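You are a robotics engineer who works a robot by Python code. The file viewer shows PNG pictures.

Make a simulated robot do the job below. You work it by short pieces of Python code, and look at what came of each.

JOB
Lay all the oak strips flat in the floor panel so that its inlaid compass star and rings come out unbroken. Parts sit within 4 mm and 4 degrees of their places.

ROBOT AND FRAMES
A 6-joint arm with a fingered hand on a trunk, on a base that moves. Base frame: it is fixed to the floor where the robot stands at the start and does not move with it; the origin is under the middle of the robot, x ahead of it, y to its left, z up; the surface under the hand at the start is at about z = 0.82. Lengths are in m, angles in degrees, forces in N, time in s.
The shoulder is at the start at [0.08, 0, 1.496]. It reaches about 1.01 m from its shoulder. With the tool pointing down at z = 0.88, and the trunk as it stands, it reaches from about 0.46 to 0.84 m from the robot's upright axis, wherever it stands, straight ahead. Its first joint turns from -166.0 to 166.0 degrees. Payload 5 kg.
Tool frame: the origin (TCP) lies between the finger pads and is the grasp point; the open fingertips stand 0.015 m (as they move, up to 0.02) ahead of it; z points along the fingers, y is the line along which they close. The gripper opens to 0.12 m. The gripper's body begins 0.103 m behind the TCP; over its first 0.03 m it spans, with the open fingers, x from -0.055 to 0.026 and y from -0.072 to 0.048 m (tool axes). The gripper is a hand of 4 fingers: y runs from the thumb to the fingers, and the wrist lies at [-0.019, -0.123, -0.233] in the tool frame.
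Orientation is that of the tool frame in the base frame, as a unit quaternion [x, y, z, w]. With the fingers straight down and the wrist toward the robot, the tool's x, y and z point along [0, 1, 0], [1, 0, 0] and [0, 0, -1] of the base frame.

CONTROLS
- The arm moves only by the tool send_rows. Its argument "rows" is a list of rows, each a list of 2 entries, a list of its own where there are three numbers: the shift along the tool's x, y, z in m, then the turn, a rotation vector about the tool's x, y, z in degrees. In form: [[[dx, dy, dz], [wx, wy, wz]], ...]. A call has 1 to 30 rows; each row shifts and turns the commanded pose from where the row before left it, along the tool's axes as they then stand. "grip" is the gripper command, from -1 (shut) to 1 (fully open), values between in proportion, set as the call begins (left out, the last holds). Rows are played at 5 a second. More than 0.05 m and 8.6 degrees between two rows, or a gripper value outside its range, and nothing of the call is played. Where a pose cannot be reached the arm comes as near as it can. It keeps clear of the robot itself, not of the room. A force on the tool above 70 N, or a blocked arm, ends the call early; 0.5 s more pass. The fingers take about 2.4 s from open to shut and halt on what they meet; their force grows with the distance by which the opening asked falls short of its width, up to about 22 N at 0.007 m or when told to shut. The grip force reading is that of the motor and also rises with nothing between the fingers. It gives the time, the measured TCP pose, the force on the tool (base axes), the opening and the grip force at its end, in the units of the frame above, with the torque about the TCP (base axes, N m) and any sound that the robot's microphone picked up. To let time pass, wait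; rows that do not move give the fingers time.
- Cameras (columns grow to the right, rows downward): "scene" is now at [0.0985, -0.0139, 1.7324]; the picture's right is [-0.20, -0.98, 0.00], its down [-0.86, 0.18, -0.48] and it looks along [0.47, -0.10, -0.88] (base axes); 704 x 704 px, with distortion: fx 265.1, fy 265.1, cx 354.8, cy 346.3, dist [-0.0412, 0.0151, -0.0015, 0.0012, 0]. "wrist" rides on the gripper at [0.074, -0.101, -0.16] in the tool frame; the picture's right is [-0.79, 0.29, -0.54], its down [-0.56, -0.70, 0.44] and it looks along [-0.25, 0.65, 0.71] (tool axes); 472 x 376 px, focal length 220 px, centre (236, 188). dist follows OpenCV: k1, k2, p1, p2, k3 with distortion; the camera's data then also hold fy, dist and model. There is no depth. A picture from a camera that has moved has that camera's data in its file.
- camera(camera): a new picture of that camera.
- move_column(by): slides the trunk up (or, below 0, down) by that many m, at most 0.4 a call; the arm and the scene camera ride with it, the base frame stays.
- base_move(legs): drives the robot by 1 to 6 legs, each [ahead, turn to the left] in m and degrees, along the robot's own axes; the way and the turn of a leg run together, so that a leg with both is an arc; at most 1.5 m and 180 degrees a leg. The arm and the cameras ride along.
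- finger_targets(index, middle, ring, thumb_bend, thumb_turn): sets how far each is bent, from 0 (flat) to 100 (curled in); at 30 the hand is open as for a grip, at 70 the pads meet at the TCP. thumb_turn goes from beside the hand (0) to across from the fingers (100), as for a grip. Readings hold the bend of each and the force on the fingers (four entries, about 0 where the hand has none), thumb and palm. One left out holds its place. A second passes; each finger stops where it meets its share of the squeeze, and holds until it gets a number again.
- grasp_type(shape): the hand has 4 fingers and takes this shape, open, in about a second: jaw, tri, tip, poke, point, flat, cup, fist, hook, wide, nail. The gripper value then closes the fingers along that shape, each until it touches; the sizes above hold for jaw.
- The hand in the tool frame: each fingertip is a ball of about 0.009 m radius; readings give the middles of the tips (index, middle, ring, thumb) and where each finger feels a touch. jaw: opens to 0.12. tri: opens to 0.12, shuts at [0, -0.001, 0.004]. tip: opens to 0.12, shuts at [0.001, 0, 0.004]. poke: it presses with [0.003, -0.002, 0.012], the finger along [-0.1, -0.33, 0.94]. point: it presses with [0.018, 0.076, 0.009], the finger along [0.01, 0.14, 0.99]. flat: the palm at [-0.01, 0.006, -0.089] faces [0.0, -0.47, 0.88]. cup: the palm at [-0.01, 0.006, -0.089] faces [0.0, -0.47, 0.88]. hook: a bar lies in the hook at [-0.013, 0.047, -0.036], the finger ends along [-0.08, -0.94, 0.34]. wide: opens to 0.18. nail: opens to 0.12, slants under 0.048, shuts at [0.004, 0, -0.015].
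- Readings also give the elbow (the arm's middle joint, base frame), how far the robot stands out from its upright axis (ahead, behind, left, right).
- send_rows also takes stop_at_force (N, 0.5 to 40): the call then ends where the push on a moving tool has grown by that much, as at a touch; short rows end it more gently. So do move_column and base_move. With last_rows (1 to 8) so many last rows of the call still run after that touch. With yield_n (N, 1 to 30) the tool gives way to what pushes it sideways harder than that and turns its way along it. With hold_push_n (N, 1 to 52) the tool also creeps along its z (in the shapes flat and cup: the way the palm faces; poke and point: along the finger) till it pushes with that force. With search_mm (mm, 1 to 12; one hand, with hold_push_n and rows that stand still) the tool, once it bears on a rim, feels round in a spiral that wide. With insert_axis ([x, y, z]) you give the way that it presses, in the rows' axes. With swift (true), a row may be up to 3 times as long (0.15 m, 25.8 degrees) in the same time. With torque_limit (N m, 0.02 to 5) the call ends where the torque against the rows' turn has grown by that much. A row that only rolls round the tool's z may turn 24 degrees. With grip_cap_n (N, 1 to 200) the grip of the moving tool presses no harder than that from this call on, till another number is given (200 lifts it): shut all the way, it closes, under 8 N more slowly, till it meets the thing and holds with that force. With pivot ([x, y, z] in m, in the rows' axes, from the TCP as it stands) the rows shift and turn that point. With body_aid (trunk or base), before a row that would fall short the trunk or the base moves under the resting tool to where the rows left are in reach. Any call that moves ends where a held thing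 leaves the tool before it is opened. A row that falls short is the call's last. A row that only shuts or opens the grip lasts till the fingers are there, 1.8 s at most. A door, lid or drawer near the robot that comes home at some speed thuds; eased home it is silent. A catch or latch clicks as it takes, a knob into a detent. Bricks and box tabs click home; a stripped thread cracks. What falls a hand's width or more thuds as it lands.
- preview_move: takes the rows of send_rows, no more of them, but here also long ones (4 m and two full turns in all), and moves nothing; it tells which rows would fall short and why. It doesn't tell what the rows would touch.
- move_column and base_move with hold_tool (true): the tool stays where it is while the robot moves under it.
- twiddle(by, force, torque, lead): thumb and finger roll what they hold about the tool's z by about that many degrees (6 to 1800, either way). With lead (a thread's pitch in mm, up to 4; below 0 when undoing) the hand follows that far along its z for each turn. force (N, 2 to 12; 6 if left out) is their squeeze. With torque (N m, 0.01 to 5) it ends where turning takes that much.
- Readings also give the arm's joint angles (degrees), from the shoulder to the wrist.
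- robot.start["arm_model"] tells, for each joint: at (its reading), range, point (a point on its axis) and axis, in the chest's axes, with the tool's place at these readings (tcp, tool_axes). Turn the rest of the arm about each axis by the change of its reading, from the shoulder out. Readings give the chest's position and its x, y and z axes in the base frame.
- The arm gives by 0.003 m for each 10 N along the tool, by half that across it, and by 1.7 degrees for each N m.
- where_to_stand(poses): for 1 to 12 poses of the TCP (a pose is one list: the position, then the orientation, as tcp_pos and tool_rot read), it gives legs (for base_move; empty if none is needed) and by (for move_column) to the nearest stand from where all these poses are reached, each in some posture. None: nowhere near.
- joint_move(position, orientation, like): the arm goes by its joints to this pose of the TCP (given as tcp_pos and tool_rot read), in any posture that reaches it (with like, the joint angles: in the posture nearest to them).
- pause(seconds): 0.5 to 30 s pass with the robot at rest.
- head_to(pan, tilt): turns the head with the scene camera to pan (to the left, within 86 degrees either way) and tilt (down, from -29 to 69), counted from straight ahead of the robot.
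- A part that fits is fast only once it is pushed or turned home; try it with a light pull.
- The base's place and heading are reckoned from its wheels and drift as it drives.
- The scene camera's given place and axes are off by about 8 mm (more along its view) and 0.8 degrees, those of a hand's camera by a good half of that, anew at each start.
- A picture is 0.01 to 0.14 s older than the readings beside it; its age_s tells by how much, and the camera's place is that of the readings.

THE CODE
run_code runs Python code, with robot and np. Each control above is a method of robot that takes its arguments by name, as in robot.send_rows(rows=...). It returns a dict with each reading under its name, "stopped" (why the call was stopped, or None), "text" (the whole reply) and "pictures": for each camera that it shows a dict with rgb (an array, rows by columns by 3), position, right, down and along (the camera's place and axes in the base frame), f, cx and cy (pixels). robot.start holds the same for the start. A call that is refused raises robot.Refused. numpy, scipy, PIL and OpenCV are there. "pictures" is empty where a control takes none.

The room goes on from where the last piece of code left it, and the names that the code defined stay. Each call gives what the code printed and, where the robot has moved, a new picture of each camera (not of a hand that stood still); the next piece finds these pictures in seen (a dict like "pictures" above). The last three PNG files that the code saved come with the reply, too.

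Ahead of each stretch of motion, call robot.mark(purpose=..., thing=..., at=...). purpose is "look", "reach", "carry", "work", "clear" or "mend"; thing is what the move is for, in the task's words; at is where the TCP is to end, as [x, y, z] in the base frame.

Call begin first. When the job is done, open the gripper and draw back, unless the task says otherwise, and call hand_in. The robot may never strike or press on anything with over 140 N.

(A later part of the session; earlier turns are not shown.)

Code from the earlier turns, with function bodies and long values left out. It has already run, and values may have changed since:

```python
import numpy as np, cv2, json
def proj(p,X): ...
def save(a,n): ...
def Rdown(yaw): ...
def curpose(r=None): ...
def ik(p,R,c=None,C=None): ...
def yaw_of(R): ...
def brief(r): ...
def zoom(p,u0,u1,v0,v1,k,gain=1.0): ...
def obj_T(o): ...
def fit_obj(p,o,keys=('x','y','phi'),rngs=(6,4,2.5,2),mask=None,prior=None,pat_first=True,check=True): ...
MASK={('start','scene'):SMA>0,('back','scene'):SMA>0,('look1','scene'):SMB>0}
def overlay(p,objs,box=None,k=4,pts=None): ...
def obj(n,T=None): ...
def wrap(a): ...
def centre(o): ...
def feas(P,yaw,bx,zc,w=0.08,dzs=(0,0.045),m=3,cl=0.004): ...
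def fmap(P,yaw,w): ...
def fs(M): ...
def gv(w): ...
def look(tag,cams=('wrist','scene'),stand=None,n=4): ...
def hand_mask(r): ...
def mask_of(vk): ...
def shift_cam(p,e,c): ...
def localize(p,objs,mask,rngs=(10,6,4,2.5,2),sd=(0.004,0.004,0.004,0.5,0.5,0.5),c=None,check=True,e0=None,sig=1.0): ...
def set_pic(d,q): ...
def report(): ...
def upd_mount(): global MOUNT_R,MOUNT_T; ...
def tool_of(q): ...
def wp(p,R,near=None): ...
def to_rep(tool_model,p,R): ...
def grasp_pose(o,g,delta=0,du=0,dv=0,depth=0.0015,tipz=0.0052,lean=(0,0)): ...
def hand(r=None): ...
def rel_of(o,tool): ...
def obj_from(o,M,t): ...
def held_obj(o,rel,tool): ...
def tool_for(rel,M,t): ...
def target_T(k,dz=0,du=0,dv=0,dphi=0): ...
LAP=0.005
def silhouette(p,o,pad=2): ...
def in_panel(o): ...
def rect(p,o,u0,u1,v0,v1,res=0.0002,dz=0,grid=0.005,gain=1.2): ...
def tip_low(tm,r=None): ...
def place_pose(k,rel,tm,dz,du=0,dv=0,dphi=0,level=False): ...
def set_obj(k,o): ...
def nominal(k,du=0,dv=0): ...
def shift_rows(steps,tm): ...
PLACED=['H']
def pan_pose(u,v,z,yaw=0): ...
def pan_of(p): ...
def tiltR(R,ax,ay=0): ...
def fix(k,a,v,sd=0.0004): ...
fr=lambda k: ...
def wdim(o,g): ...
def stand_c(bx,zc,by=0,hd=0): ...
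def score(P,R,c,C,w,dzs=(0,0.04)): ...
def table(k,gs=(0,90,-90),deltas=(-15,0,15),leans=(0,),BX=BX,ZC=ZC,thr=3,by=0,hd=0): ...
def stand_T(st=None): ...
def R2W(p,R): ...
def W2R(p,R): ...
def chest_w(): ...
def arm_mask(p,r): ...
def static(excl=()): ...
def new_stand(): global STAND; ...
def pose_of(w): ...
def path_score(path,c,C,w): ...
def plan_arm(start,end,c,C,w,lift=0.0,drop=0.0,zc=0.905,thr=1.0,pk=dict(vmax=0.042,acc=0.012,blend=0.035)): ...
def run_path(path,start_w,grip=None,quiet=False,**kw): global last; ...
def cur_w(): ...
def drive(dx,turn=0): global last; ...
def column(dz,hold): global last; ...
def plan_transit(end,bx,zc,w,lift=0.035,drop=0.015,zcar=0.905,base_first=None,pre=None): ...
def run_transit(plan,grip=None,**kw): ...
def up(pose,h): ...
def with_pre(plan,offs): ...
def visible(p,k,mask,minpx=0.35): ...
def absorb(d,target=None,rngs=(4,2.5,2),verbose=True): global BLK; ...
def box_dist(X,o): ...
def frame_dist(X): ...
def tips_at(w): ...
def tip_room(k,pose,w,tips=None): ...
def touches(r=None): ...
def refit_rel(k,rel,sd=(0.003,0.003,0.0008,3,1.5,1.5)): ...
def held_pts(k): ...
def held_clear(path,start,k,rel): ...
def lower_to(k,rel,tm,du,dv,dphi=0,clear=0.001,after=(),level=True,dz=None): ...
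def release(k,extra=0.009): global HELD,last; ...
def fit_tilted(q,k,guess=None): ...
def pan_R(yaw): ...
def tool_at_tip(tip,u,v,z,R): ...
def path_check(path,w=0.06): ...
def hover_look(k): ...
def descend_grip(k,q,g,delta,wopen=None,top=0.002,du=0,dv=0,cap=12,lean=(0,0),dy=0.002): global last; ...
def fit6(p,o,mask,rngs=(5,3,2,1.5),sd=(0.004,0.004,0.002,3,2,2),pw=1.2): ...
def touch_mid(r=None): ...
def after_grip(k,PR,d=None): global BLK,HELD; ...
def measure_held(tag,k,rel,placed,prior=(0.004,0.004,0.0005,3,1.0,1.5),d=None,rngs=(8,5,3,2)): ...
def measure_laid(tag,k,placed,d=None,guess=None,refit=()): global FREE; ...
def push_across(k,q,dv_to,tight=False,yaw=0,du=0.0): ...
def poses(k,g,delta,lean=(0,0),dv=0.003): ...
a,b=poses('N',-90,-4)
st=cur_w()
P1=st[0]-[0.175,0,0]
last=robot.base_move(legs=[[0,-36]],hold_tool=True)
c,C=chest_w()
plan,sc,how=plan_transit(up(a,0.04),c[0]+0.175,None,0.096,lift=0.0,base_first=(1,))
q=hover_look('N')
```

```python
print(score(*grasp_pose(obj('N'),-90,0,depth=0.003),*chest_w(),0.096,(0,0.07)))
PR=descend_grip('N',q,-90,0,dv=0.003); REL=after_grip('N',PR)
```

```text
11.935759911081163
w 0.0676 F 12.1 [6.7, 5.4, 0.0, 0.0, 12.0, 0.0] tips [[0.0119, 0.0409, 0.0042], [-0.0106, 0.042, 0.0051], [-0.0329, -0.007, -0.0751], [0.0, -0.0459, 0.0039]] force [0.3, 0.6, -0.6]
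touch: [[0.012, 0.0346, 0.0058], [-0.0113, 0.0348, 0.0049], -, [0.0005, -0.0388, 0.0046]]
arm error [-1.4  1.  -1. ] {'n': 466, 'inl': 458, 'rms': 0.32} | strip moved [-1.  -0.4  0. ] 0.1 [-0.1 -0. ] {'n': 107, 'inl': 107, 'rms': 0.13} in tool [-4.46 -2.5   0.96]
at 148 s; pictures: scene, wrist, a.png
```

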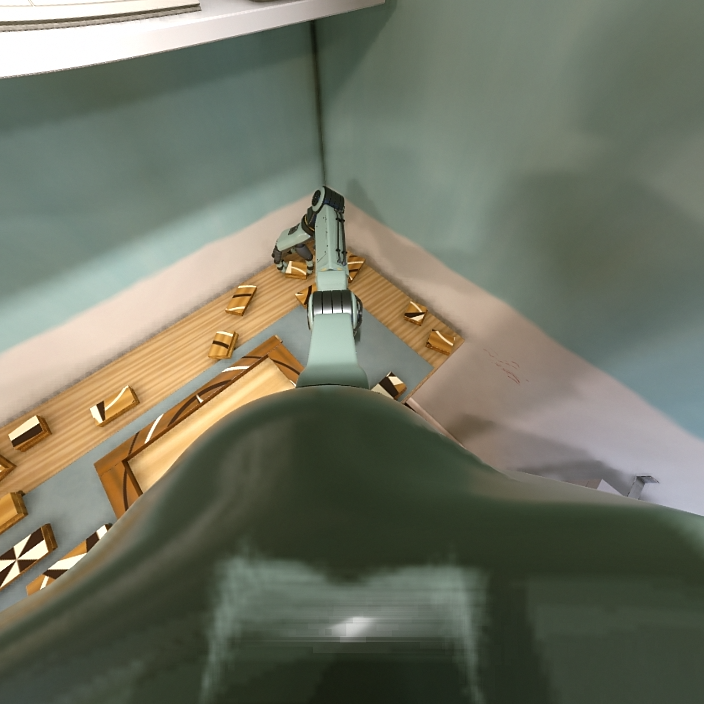

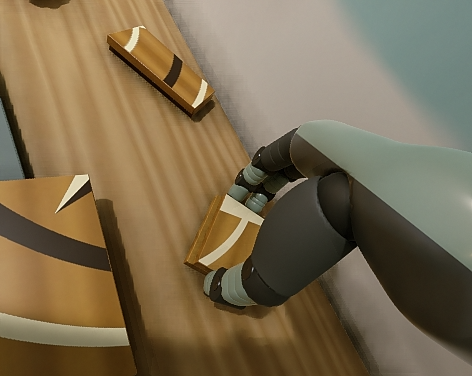

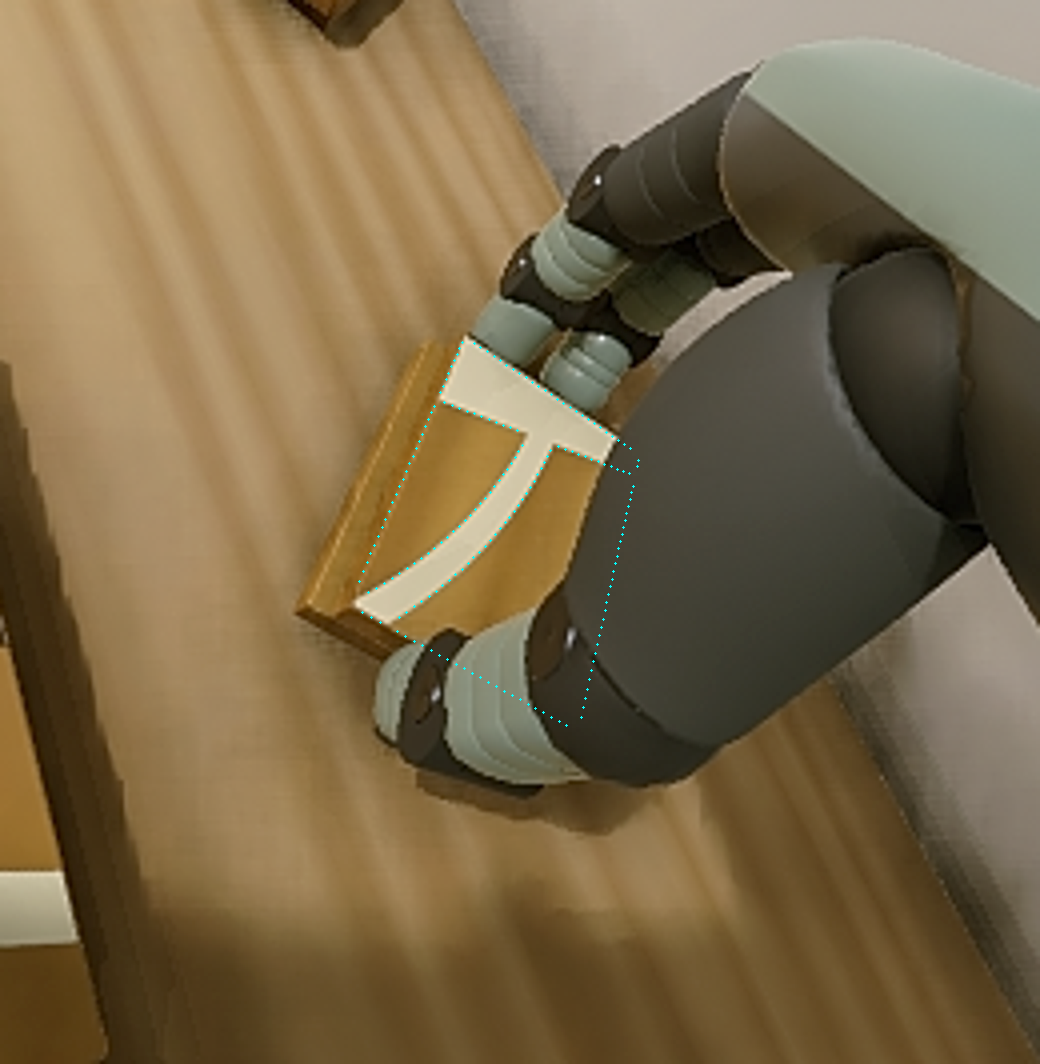

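```python
c,C=chest_w(); hd=np.degrees(np.arctan2(C[1,0],C[0,0]))
for r_,yw in((0.62,-30),(0.6,-30),(0.62,-45),(0.58,-20)):
    P=c+C@[r_,0,0]; P[2]=0.905; print(r_,yw,[round(score(P,Rdown(hd+yw),np.r_[c[:2],z],C,0.08,(0,)),1) for z in(1.27,1.4,1.555)])
P=c+C@[0.62,0,0]; P[2]=0.905; st=cur_w()
s_,path,how=plan_arm(st,(P,Rdown(hd-30)),c,C,0.08,0.065,0); print(s_,how,held_clear(path,st,'N',REL))
```

```text
0.62 -30 [np.float64(-16.4), np.float64(27.1), np.float64(32.6)]
0.6 -30 [np.float64(-19.6), np.float64(26.2), np.float64(34.3)]
0.62 -45 [np.float64(-13.1), np.float64(21.1), np.float64(30.8)]
0.58 -20 [np.float64(-23.6), np.float64(28.6), np.float64(32.5)]
-16.740993820407024 (0, 0, 0.5) [55. 53. 53. 53. 45. 39. 36. 35. 35. 35. 35. 35. 34. 34. 34. 34. 34. 34.]
at 148 s; pictures: none, as the robot has not moved
```

```python
end=tool_for(REL,*target_T('N',0.028,0.0006,0.003)); end=(end[0],Rdown(yaw_of(end[1])))
robot.mark(purpose='carry',thing='last oak strip of the near row',at=[float(x) for x in end[0]])
column(0.07,False); print(touches())
last=robot.base_move(legs=[[-0.112,0],[-0.11,34]]); brief(last); new_stand()
plan,sc,how=plan_transit(end,None,1.555,0.08,lift=0.0); print(sc,how,[x[0] for x in plan],held_clear(plan[0][1],plan[0][2],'N',REL))
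```

```text
{'t': 149.3, 'stopped': None, 'tcp_pos': [0.6692, -0.5021, 0.9108], 'wrist_force': [0.2, 0.5, -0.7], 'gripper_width': 0.0675, 'grasp_force': 11.9, 'joint angles': [6.4, 52.4, 0.0, 47.7, 36.0, -90.2, -73.4], 'robot x, y, heading': [-0.0063, -0.0994, -34.4], 'chest position': [-0.0079, -0.099, 1.3399]} yaw 36.15
    ['touch: [[0.0124, 0.0346, 0.0053], [-0.011, 0.0359, 0.0048], -, [-0.0002, -0.0389, 0.0037]]']
touch: [[0.0124, 0.0346, 0.0053], [-0.011, 0.0359, 0.0048], -, [-0.0002, -0.0389, 0.0037]]
{'t': 152.8, 'stopped': None, 'tcp_pos': [0.5812, 0.0354, 0.9119], 'wrist_force': [0.4, -0.6, 0.0], 'gripper_width': 0.0675, 'grasp_force': 12.1, 'joint angles': [6.4, 52.3, 0.0, 48.0, 36.0, -90.4, -73.3], 'robot x, y, heading': [-0.205, -0.0026, -0.8], 'chest position': [-0.2055, -0.0033, 1.3393]} yaw 69.85
    ['touch: [[0.0125, 0.0342, 0.0051], [-0.0112, 0.035, 0.0045], -, [0.0013, -0.0392, 0.0043]]']
st8 drift [0.97 1.49 0.18] {'n': 4969, 'inl': 4728, 'rms': 0.22} base [-0.2045 -0.0035  1.3393] hd -0.40
2.954738132413979 (0.8, 0.08, ('col', 'base'), (0, 0, 0.5), (0, 0, 0.5), array([0.371, 0.012, 0.906]), -59) ['arm', 'col', 'arm2'] [47. 42. 35. 31. 31. 30. 30. 30. 29. 29. 29. 28. 28. 28. 28. 31. 39. 48. 55. 60.]
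at 153 s; pictures: scene, wrist
```

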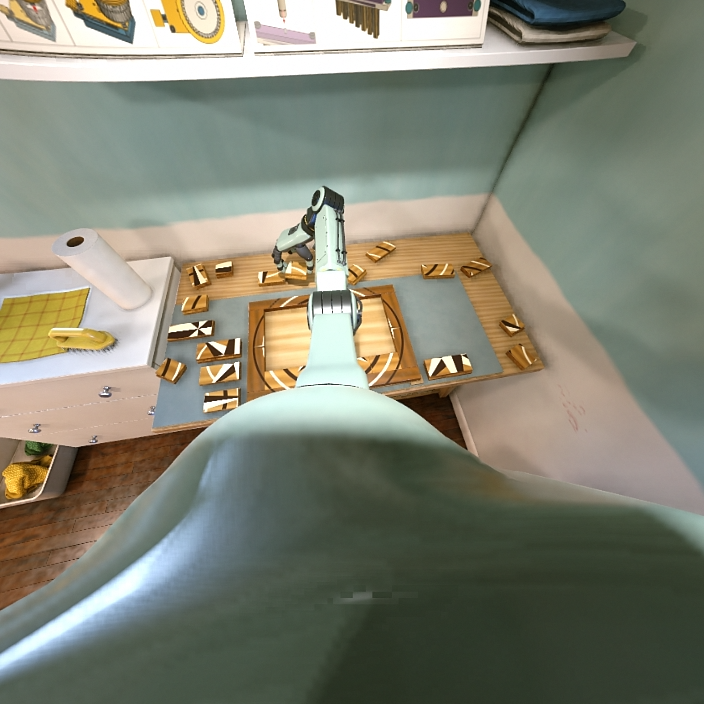

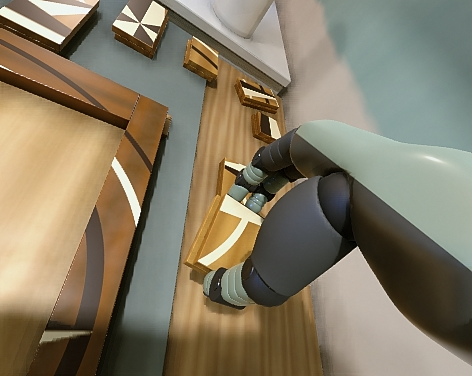

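```python
run_transit(plan); hand(); print(touches())
d,q,tm,REL2,oh=measure_held('overN','N',REL,PLACED)
def refit_placed(q,d,ks,quiet=False):
    m=MASK[(d['tag'],'wrist')]
    for n in ks:
        o,i2=fit_obj(q,obj(n),mask=m,rngs=(3,2,1.5),prior=dict(x=0.001,y=0.001,phi=0.7))
        if i2['n']>70 and i2['rms']<0.4:
            if not quiet: print('   ',n,in_panel(obj(n))[[0,1,3]],'->',in_panel(o)[[0,1,3]],i2)
            set_obj(n,o)
refit_placed(q,d,PLACED)
save(overlay(q,[oh,obj('PAN')]+[obj(n) for n in PLACED],k=3),'a.png')
```

```text
{'t': 160.7, 'stopped': None, 'tcp_pos': [0.37, 0.01, 0.9048], 'wrist_force': [-0.5, -0.5, -0.4], 'gripper_width': 0.0673, 'grasp_force': 12.3, 'joint angles': [-15.3, 7.2, 0.0, 86.6, -35.5, -83.8, 75.0], 'robot x, y, heading': [-0.2049, -0.0026, -0.8], 'chest position': [-0.2042, -0.0037, 1.5547]} yaw -59.62
    ['touch: [[0.0116, 0.0336, 0.0055], [-0.011, 0.0355, 0.0038], -, [0.0007, -0.0387, 0.0045]]']
{'t': 162.6, 'stopped': None, 'tcp_pos': [0.2185, 0.0012, 0.8899], 'wrist_force': [1.0, -0.3, -0.3], 'gripper_width': 0.0673, 'grasp_force': 12.0, 'joint angles': [-22.2, -4.1, 0.0, 96.8, -35.2, -105.8, 107.3], 'robot x, y, heading': [-0.2049, -0.0026, -0.8], 'chest position': [-0.2039, -0.0036, 1.5546]} yaw -91.60
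    ['touch: [[0.0118, 0.0331, 0.0052], [-0.0107, 0.0352, 0.0041], -, [-0.0007, -0.0387, 0.0042]]', "joints allow a turn about the tool's z of: [20.0, -40.0]"]
w 0.0673 F 12.0 [6.4, 5.6, 0.0, 0.0, 11.9, 0.0] tips [[0.0119, 0.0409, 0.0042], [-0.0103, 0.0412, 0.0048], [-0.0327, -0.0044, -0.0779], [0.0003, -0.0459, 0.0033]] force [1.0, -0.3, -0.3]
touch: [[0.0118, 0.0331, 0.0052], [-0.0107, 0.0352, 0.0041], -, [-0.0007, -0.0387, 0.0042]]
overN cam [-3.07  1.76  1.16  0.12 -0.12 -0.11] {'n': 913, 'inl': 888, 'rms': 0.17} | held {'n': 56, 'inl': 56, 'rms': 0.1} 
   in tool [-4.68 -2.62  0.95] off place (du dv dz dphi tu tv) [-0.04  2.15 27.95  0.2  -0.47  0.21]
    H [ 1.49 -0.71 -0.05] -> [ 1.32 -0.47 -0.18] {'n': 74, 'inl': 71, 'rms': 0.24}
    K [ 0.5 -0.5  0. ] -> [ 0.52 -0.28 -0.  ] {'n': 154, 'inl': 146, 'rms': 0.2}
    Q [-0.16 -0.53 -0.01] -> [-0.18 -0.41 -0.18] {'n': 130, 'inl': 124, 'rms': 0.22}
at 163 s; pictures: scene, wrist, a.png
```

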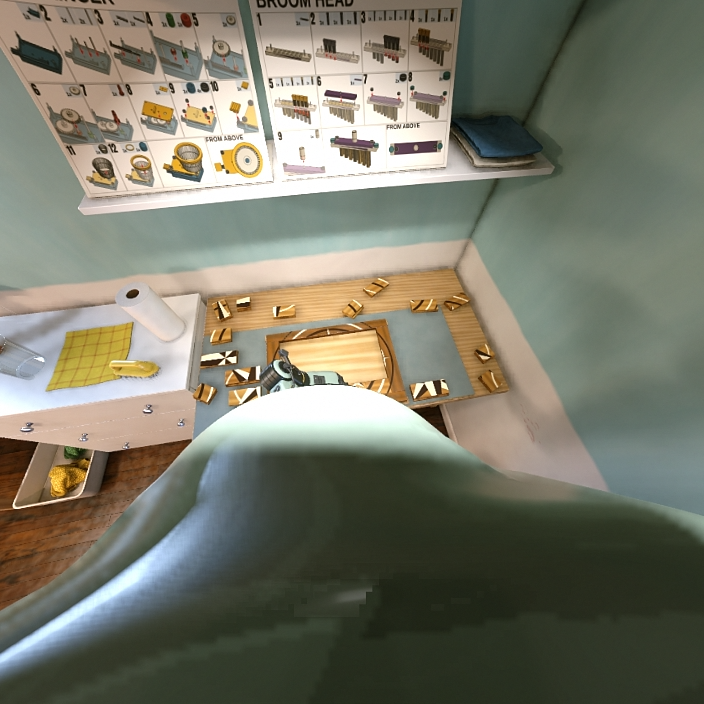

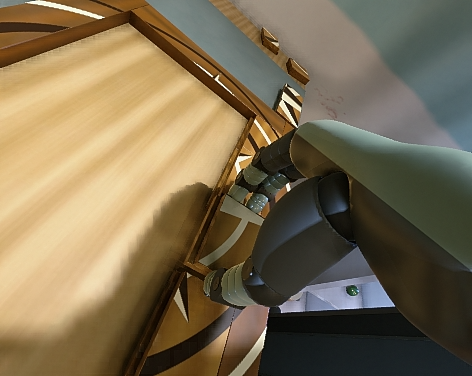

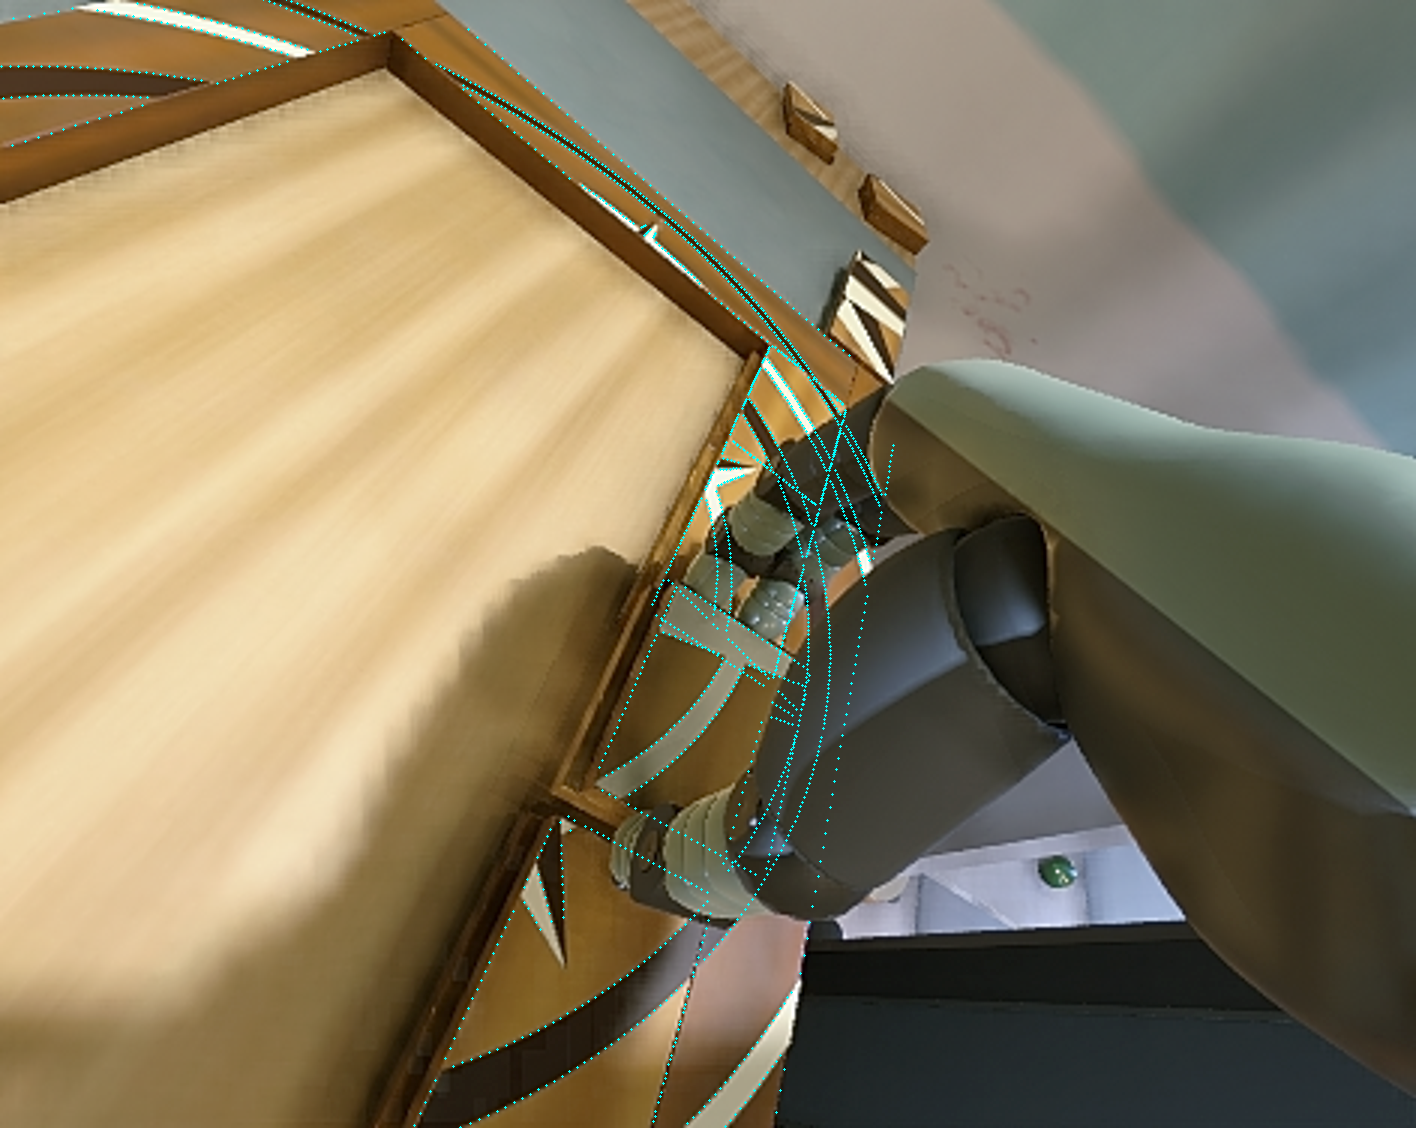

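```python
robot.mark(purpose='carry',thing='oak strip (near row, second from left)',at=[float(x) for x in (curpose()[0]-[0,0,0.015])])
lower_to('N',REL2,tm,0.0006,0.003,level=False)
d,q,tm,REL2,oh=measure_held('lowN','N',REL,PLACED)
save(overlay(q,[oh]+[obj(n) for n in PLACED+['PAN']],k=3),'a.png')
print(obj('N')['u0'],obj('N')['u1'],obj('Q')['u1'],obj('H')['u0'])
```

```text
{'t': 164.1, 'stopped': "stopped in row 5: the force on the tool changed by as much as was asked; the commanded pose now lies on the row's line, as far along as the tool got", 'tcp_pos': [0.2189, -0.001, 0.8791], 'wrist_force': [-0.6, 1.1, -1.4], 'gripper_width': 0.0673, 'grasp_force': 12.0, 'joint angles': [-21.9, -3.9, 0.0, 95.0, -35.0, -104.5, 108.0], 'robot x, y, heading': [-0.2049, -0.0026, -0.8], 'chest position': [-0.2043, -0.0034, 1.5546]} yaw -91.72
    ['touch: [[0.0121, 0.0333, 0.0051], [-0.0115, 0.033, 0.0045], -, [0.0, -0.0388, 0.0039]]', "joints allow a turn about the tool's z of: [20.0, -40.0]", "stopped in row 5: the force on the tool changed by as much as was asked; the commanded pose now lies on the row's line, as far along as the tool got"]
aim dz 14.8 touch: [[0.0121, 0.0333, 0.0051], [-0.0115, 0.033, 0.0045], -, [0.0, -0.0388, 0.0039]] [6.5, 5.2, 0.0, 0.1, 12.8, 0.0]
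lowN cam [-3.42  0.74 -0.41  0.04 -0.06 -0.14] {'n': 833, 'inl': 813, 'rms': 0.16} | held {'n': 56, 'inl': 56, 'rms': 0.11} 
   in tool [-4.78 -2.87  0.98] off place (du dv dz dphi tu tv) [ 1.02  3.25 18.57 -0.04 -0.56  0.43]
-0.07084444811523025 0.0019333170160807762 -0.07164396219756534 0.002934454133072041
at 164 s; pictures: scene, wrist, a.png
```

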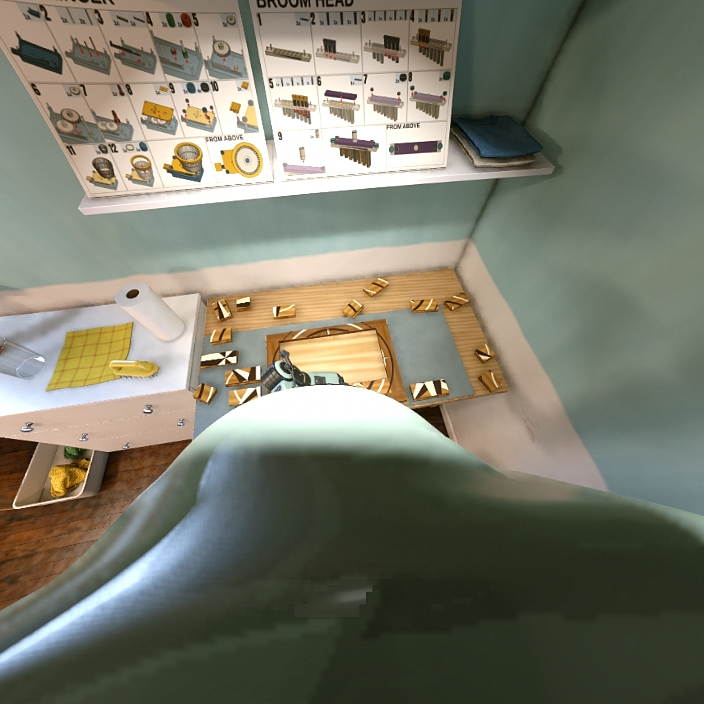

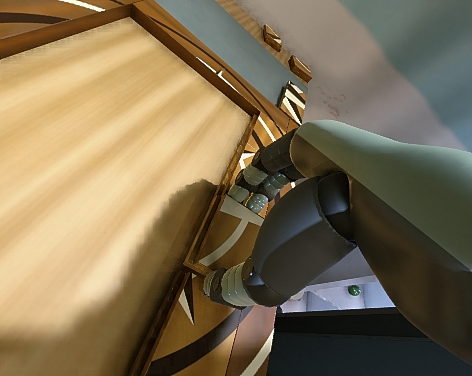

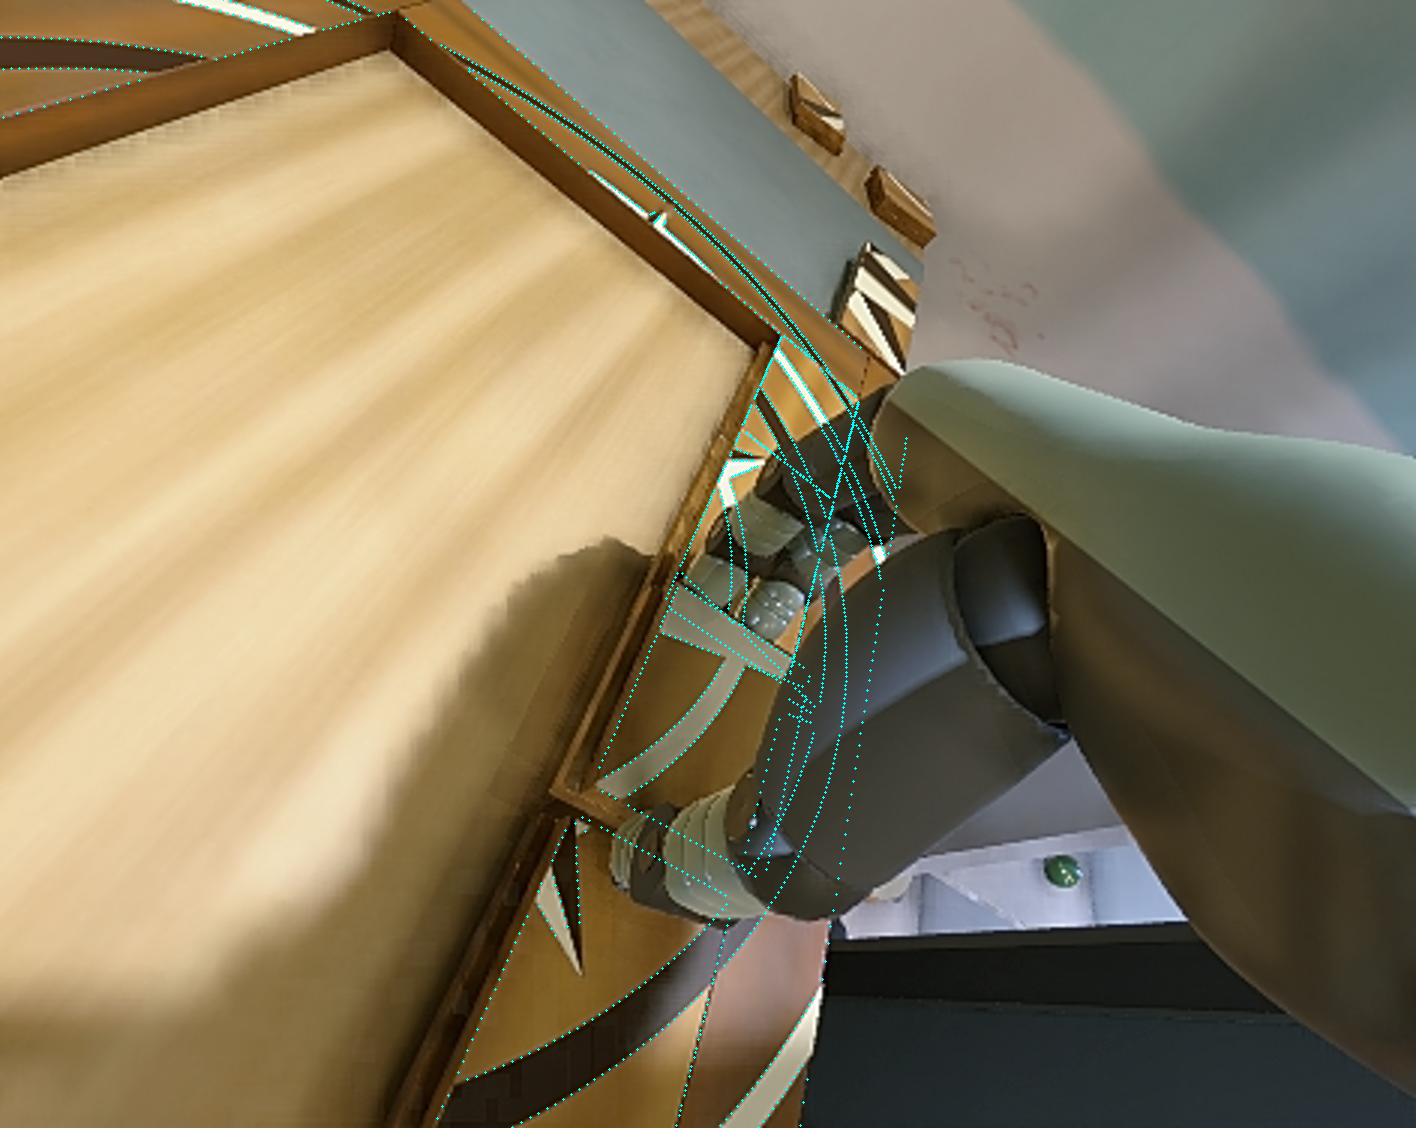

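```python
print(last['text'])
def edges3(o):
    M,t=obj_T(o); L=[]; u0,u1,v0,v1=o['u0'],o['u1'],o['v0'],o['v1']; lp=LAP if o['row']>1 else 0
    pr=[(v0,0),(v1,0),(v1,-0.009),(v1+lp,-0.009),(v1+lp,-0.018),(v0+LAP,-0.018),(v0+LAP,-0.009),(v0,-0.009)]
    for i in range(8):
        a,b=pr[i],pr[(i+1)%8]
        for u in(u0,u1): L.append(([u,a[0],a[1]],[u,b[0],b[1]]))
        L.append(([u0,a[0],a[1]],[u1,a[0],a[1]]))
    return [(M@np.array(a)+t,M@np.array(b)+t) for a,b in L]
def wire(p,objs,box,k,cols=((0,255,255),(255,0,0),(0,255,0),(255,255,0)),gain=1.7):
    u0,u1,v0,v1=box; a=zoom(p,u0,u1,v0,v1,k,gain); b=a.copy()
    for o,c in zip(objs,cols):
        for A,B in edges3(o):
            n=max(3,int(np.linalg.norm(A-B)/0.001)); X=A+np.linspace(0,1,n)[:,None]*(B-A)
            for z in (proj(p,X)-[u0,v0]+0.5)*k-0.5:
                if abs(z).max()<5000: cv2.circle(b,tuple(int(round(x)) for x in z),1,c,-1)
    return np.hstack([a,b])
save(wire(q,[oh,obj('Q'),obj('H')],(170,260,160,300),9),'a.png')
```

```text
t: 164.1
tcp_pos: [0.2189, -0.001, 0.8791]
tool_rot: [1.0, -0.015, 0.0, 0.0]
wrist_force: [-0.6, 1.1, -1.4]
wrist_torque: [0.03, 0.02, -0.02]
gripper_width: 0.0673
grasp_force: 12.0
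shape: tri
bend: [49.0, 49.0, 100.0, 46.0, 100.0]
finger forces: [6.5, 5.2, 0.0, 0.1, 12.8, 0.0]
fingertips: [[0.0119, 0.0409, 0.0042], [-0.011, 0.0414, 0.0039], [-0.0327, -0.0044, -0.0779], [0.0003, -0.0459, 0.0033]]
touch: [[0.0121, 0.0333, 0.0051], [-0.0115, 0.033, 0.0045], -, [0.0, -0.0388, 0.0039]]
joint angles: [-21.9, -3.9, 0.0, 95.0, -35.0, -104.5, 108.0]
elbow: [-0.1162, -0.0015, 1.1456]
joints allow a turn about the tool's z of: [20.0, -40.0]
trunk travel left (down, up): [-0.834, 0.006]
robot x, y, heading: [-0.2049, -0.0026, -0.8]
stands out: [0.517, 0.296, 0.338, 0.338]
chest position: [-0.2043, -0.0034, 1.5546]
chest axes: [[0.9999, -0.0103, 0.0], [0.0103, 0.9999, -0.0002], [0.0, 0.0002, 1.0]]
head pan, tilt: [-11.5, 61.6]
stops so far: 3
stopped in row 5: the force on the tool changed by as much as was asked; the commanded pose now lies on the row's line, as far along as the tool got
at 164 s; pictures: a.png
```

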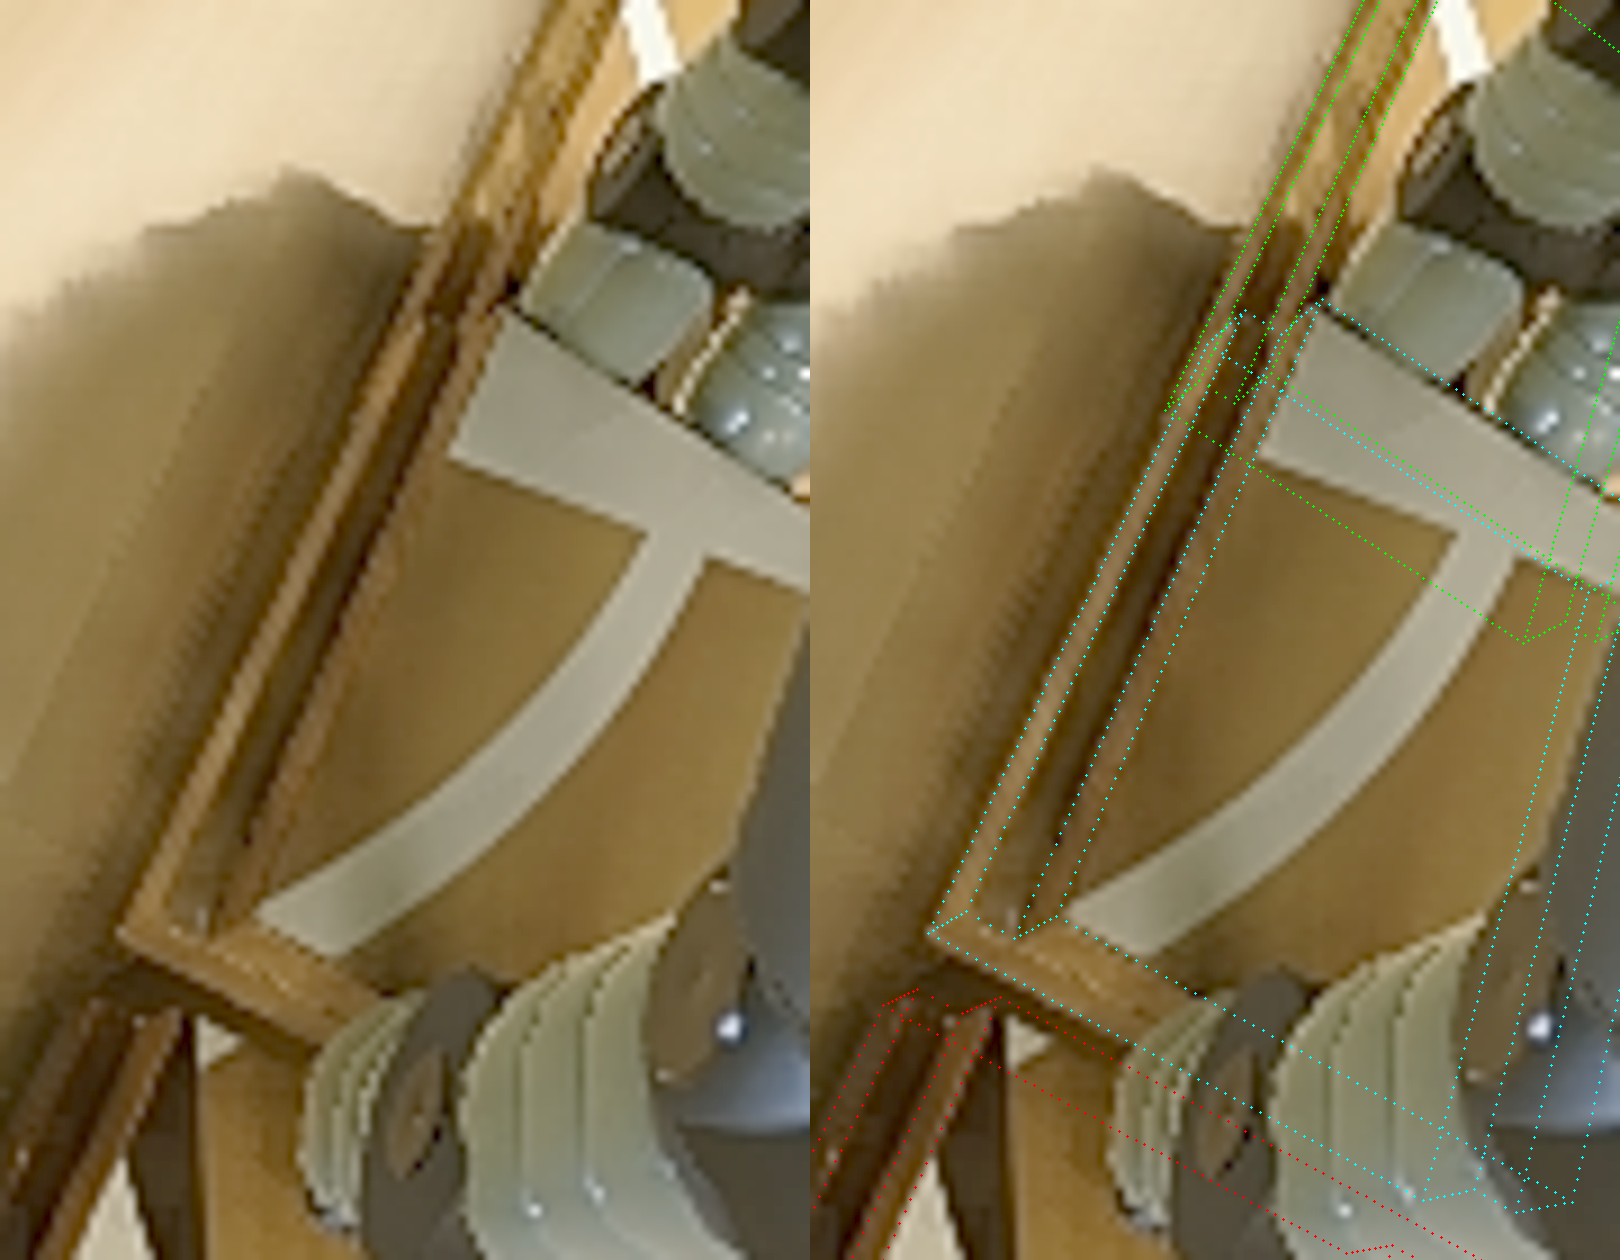

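```python
PANo=obj('PAN')
a=rect(q,PANo,-0.095,-0.055,-0.125,-0.07,res=0.00005,dz=0,grid=0.002,gain=1.8)
save(a,'a.png')
for k in 'QNHK': o=obj(k); print(k,np.round([o['u0'],o['u1'],o['v0'],o['v1']],4),in_panel(o if k!='N' else oh))
print(pan_of(q['position']))
```

```text
Q [-0.1997 -0.0716 -0.1423 -0.0861] [-0.18 -0.41  0.   -0.18  0.    0.  ]
N [-0.0708  0.0019 -0.1422 -0.0861] [ 1.02  3.25 18.57 -0.04 -0.56  0.43]
H [ 0.0029  0.1096 -0.1422 -0.0861] [ 1.32 -0.47  0.   -0.18  0.    0.  ]
K [ 0.1106  0.1996 -0.1423 -0.0861] [ 0.52 -0.28  0.   -0.    0.    0.  ]
[-0.13057731 -0.03267268  0.17951331]
at 164 s; pictures: a.png
```

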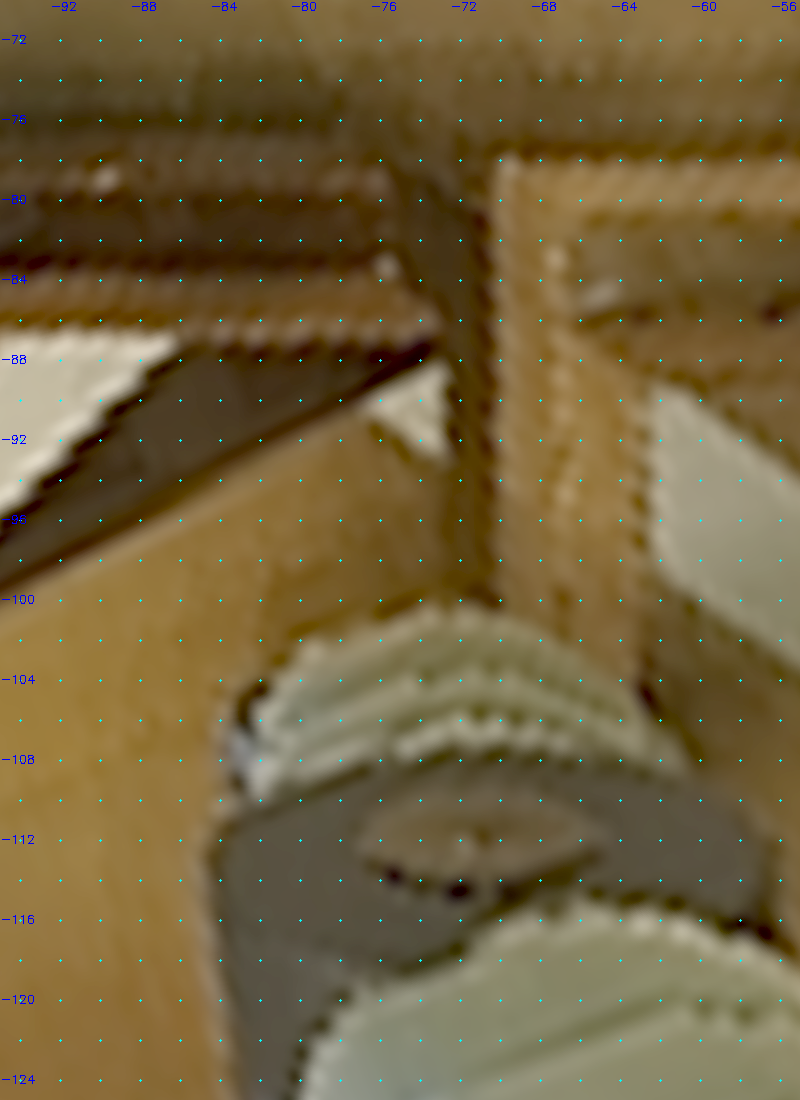

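```python
last=robot.send_rows(rows=shift_rows([(-0.0008,0,0),(0,0,-0.0008),(0,0,-0.0012),(0,0,-0.0012),(0,0,-0.0007)],tm),stop_at_force=3); brief(last)
d,q,tm,REL2,oh=measure_held('lowN','N',REL,PLACED)
save(wire(q,[oh,obj('Q'),obj('H')],(170,260,160,300),7),'a.png')
```

```text
{'t': 165.4, 'stopped': None, 'tcp_pos': [0.2166, 0.0004, 0.8772], 'wrist_force': [1.2, 0.0, -0.9], 'gripper_width': 0.0673, 'grasp_force': 11.8, 'joint angles': [-22.2, -3.9, 0.0, 94.3, -34.8, -104.0, 108.6], 'robot x, y, heading': [-0.2049, -0.0026, -0.8], 'chest position': [-0.2042, -0.0037, 1.5546]} yaw -91.60
    ['touch: [[0.012, 0.0341, 0.005], [-0.0114, 0.0334, 0.004], -, [-0.0008, -0.0393, 0.0037]]', "joints allow a turn about the tool's z of: [20.0, -40.0]"]
lowN cam [-2.69  1.8  -0.43  0.15 -0.05 -0.15] {'n': 828, 'inl': 809, 'rms': 0.17} | held {'n': 58, 'inl': 58, 'rms': 0.1} 
   in tool [-4.79 -2.69  0.98] off place (du dv dz dphi tu tv) [ 0.02  1.75 13.95  0.22 -0.56  0.45]
at 165 s; pictures: scene, wrist, a.png
```

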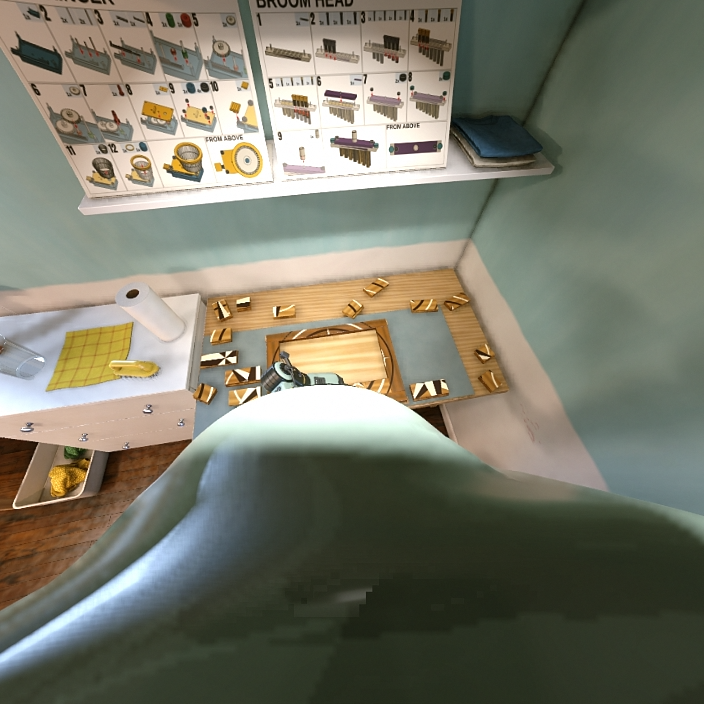

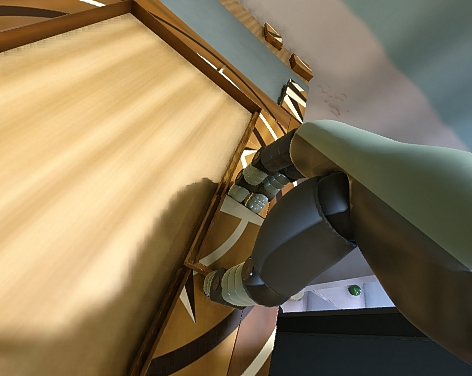

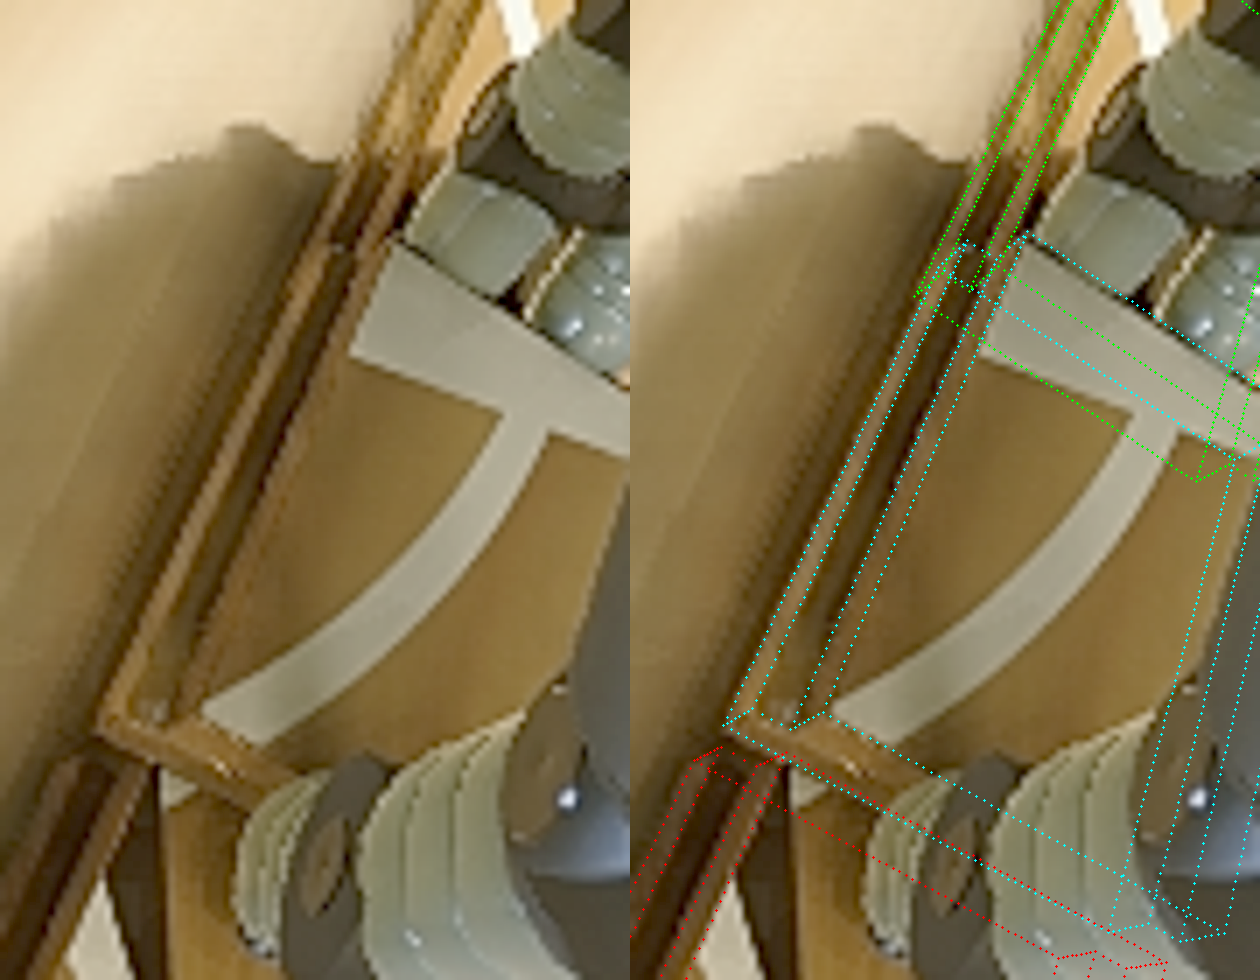

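```python
last=robot.send_rows(rows=shift_rows([(0,0.0013,0)],tm),stop_at_force=3); brief(last)
d,q,tm,REL2,oh=measure_held('lowN','N',REL,PLACED)
if in_panel(oh)[1]>2.2: q=release('N')
```

```text
{'t': 165.9, 'stopped': None, 'tcp_pos': [0.2189, 0.0008, 0.8776], 'wrist_force': [1.1, -0.5, 0.1], 'gripper_width': 0.0673, 'grasp_force': 12.3, 'joint angles': [-22.1, -3.8, 0.0, 94.3, -34.9, -104.0, 108.5], 'robot x, y, heading': [-0.2049, -0.0026, -0.8], 'chest position': [-0.2043, -0.0037, 1.5546]} yaw -91.60
    ['touch: [[0.0117, 0.0338, 0.0049], [-0.0113, 0.0342, 0.0035], -, [-0.0001, -0.0391, 0.004]]', "joints allow a turn about the tool's z of: [20.0, -40.0]"]
lowN cam [-2.45  1.89 -0.43  0.22 -0.02 -0.14] {'n': 828, 'inl': 801, 'rms': 0.16} | held {'n': 47, 'inl': 47, 'rms': 0.1} 
   in tool [-4.77 -2.75  0.96] off place (du dv dz dphi tu tv) [-0.08  2.95 14.89  0.25 -0.48  0.3 ]
w 0.0799 F 0.1 [0.0, 0.0, 0.0, 0.0, 0.1, 0.0] tips [[0.0119, 0.0487, 0.0048], [-0.011, 0.0479, 0.0057], [-0.0331, -0.0081, -0.0668], [0.0007, -0.0502, 0.0034]] force [-0.1, 0.8, -0.3]
no touch
laidN52 N flat [-0.11  7.17  1.53] {'n': 128, 'inl': 128, 'rms': 0.19} | free [-0.06  7.06 -0.37  1.5  -0.18 -0.85] {'n': 127, 'inl': 127, 'rms': 0.18}
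   cam [-2.5   1.91 -0.49  0.2  -0.03 -0.14] {'n': 855, 'inl': 826, 'rms': 0.17}
at 167 s; pictures: scene, wrist, a.png
```

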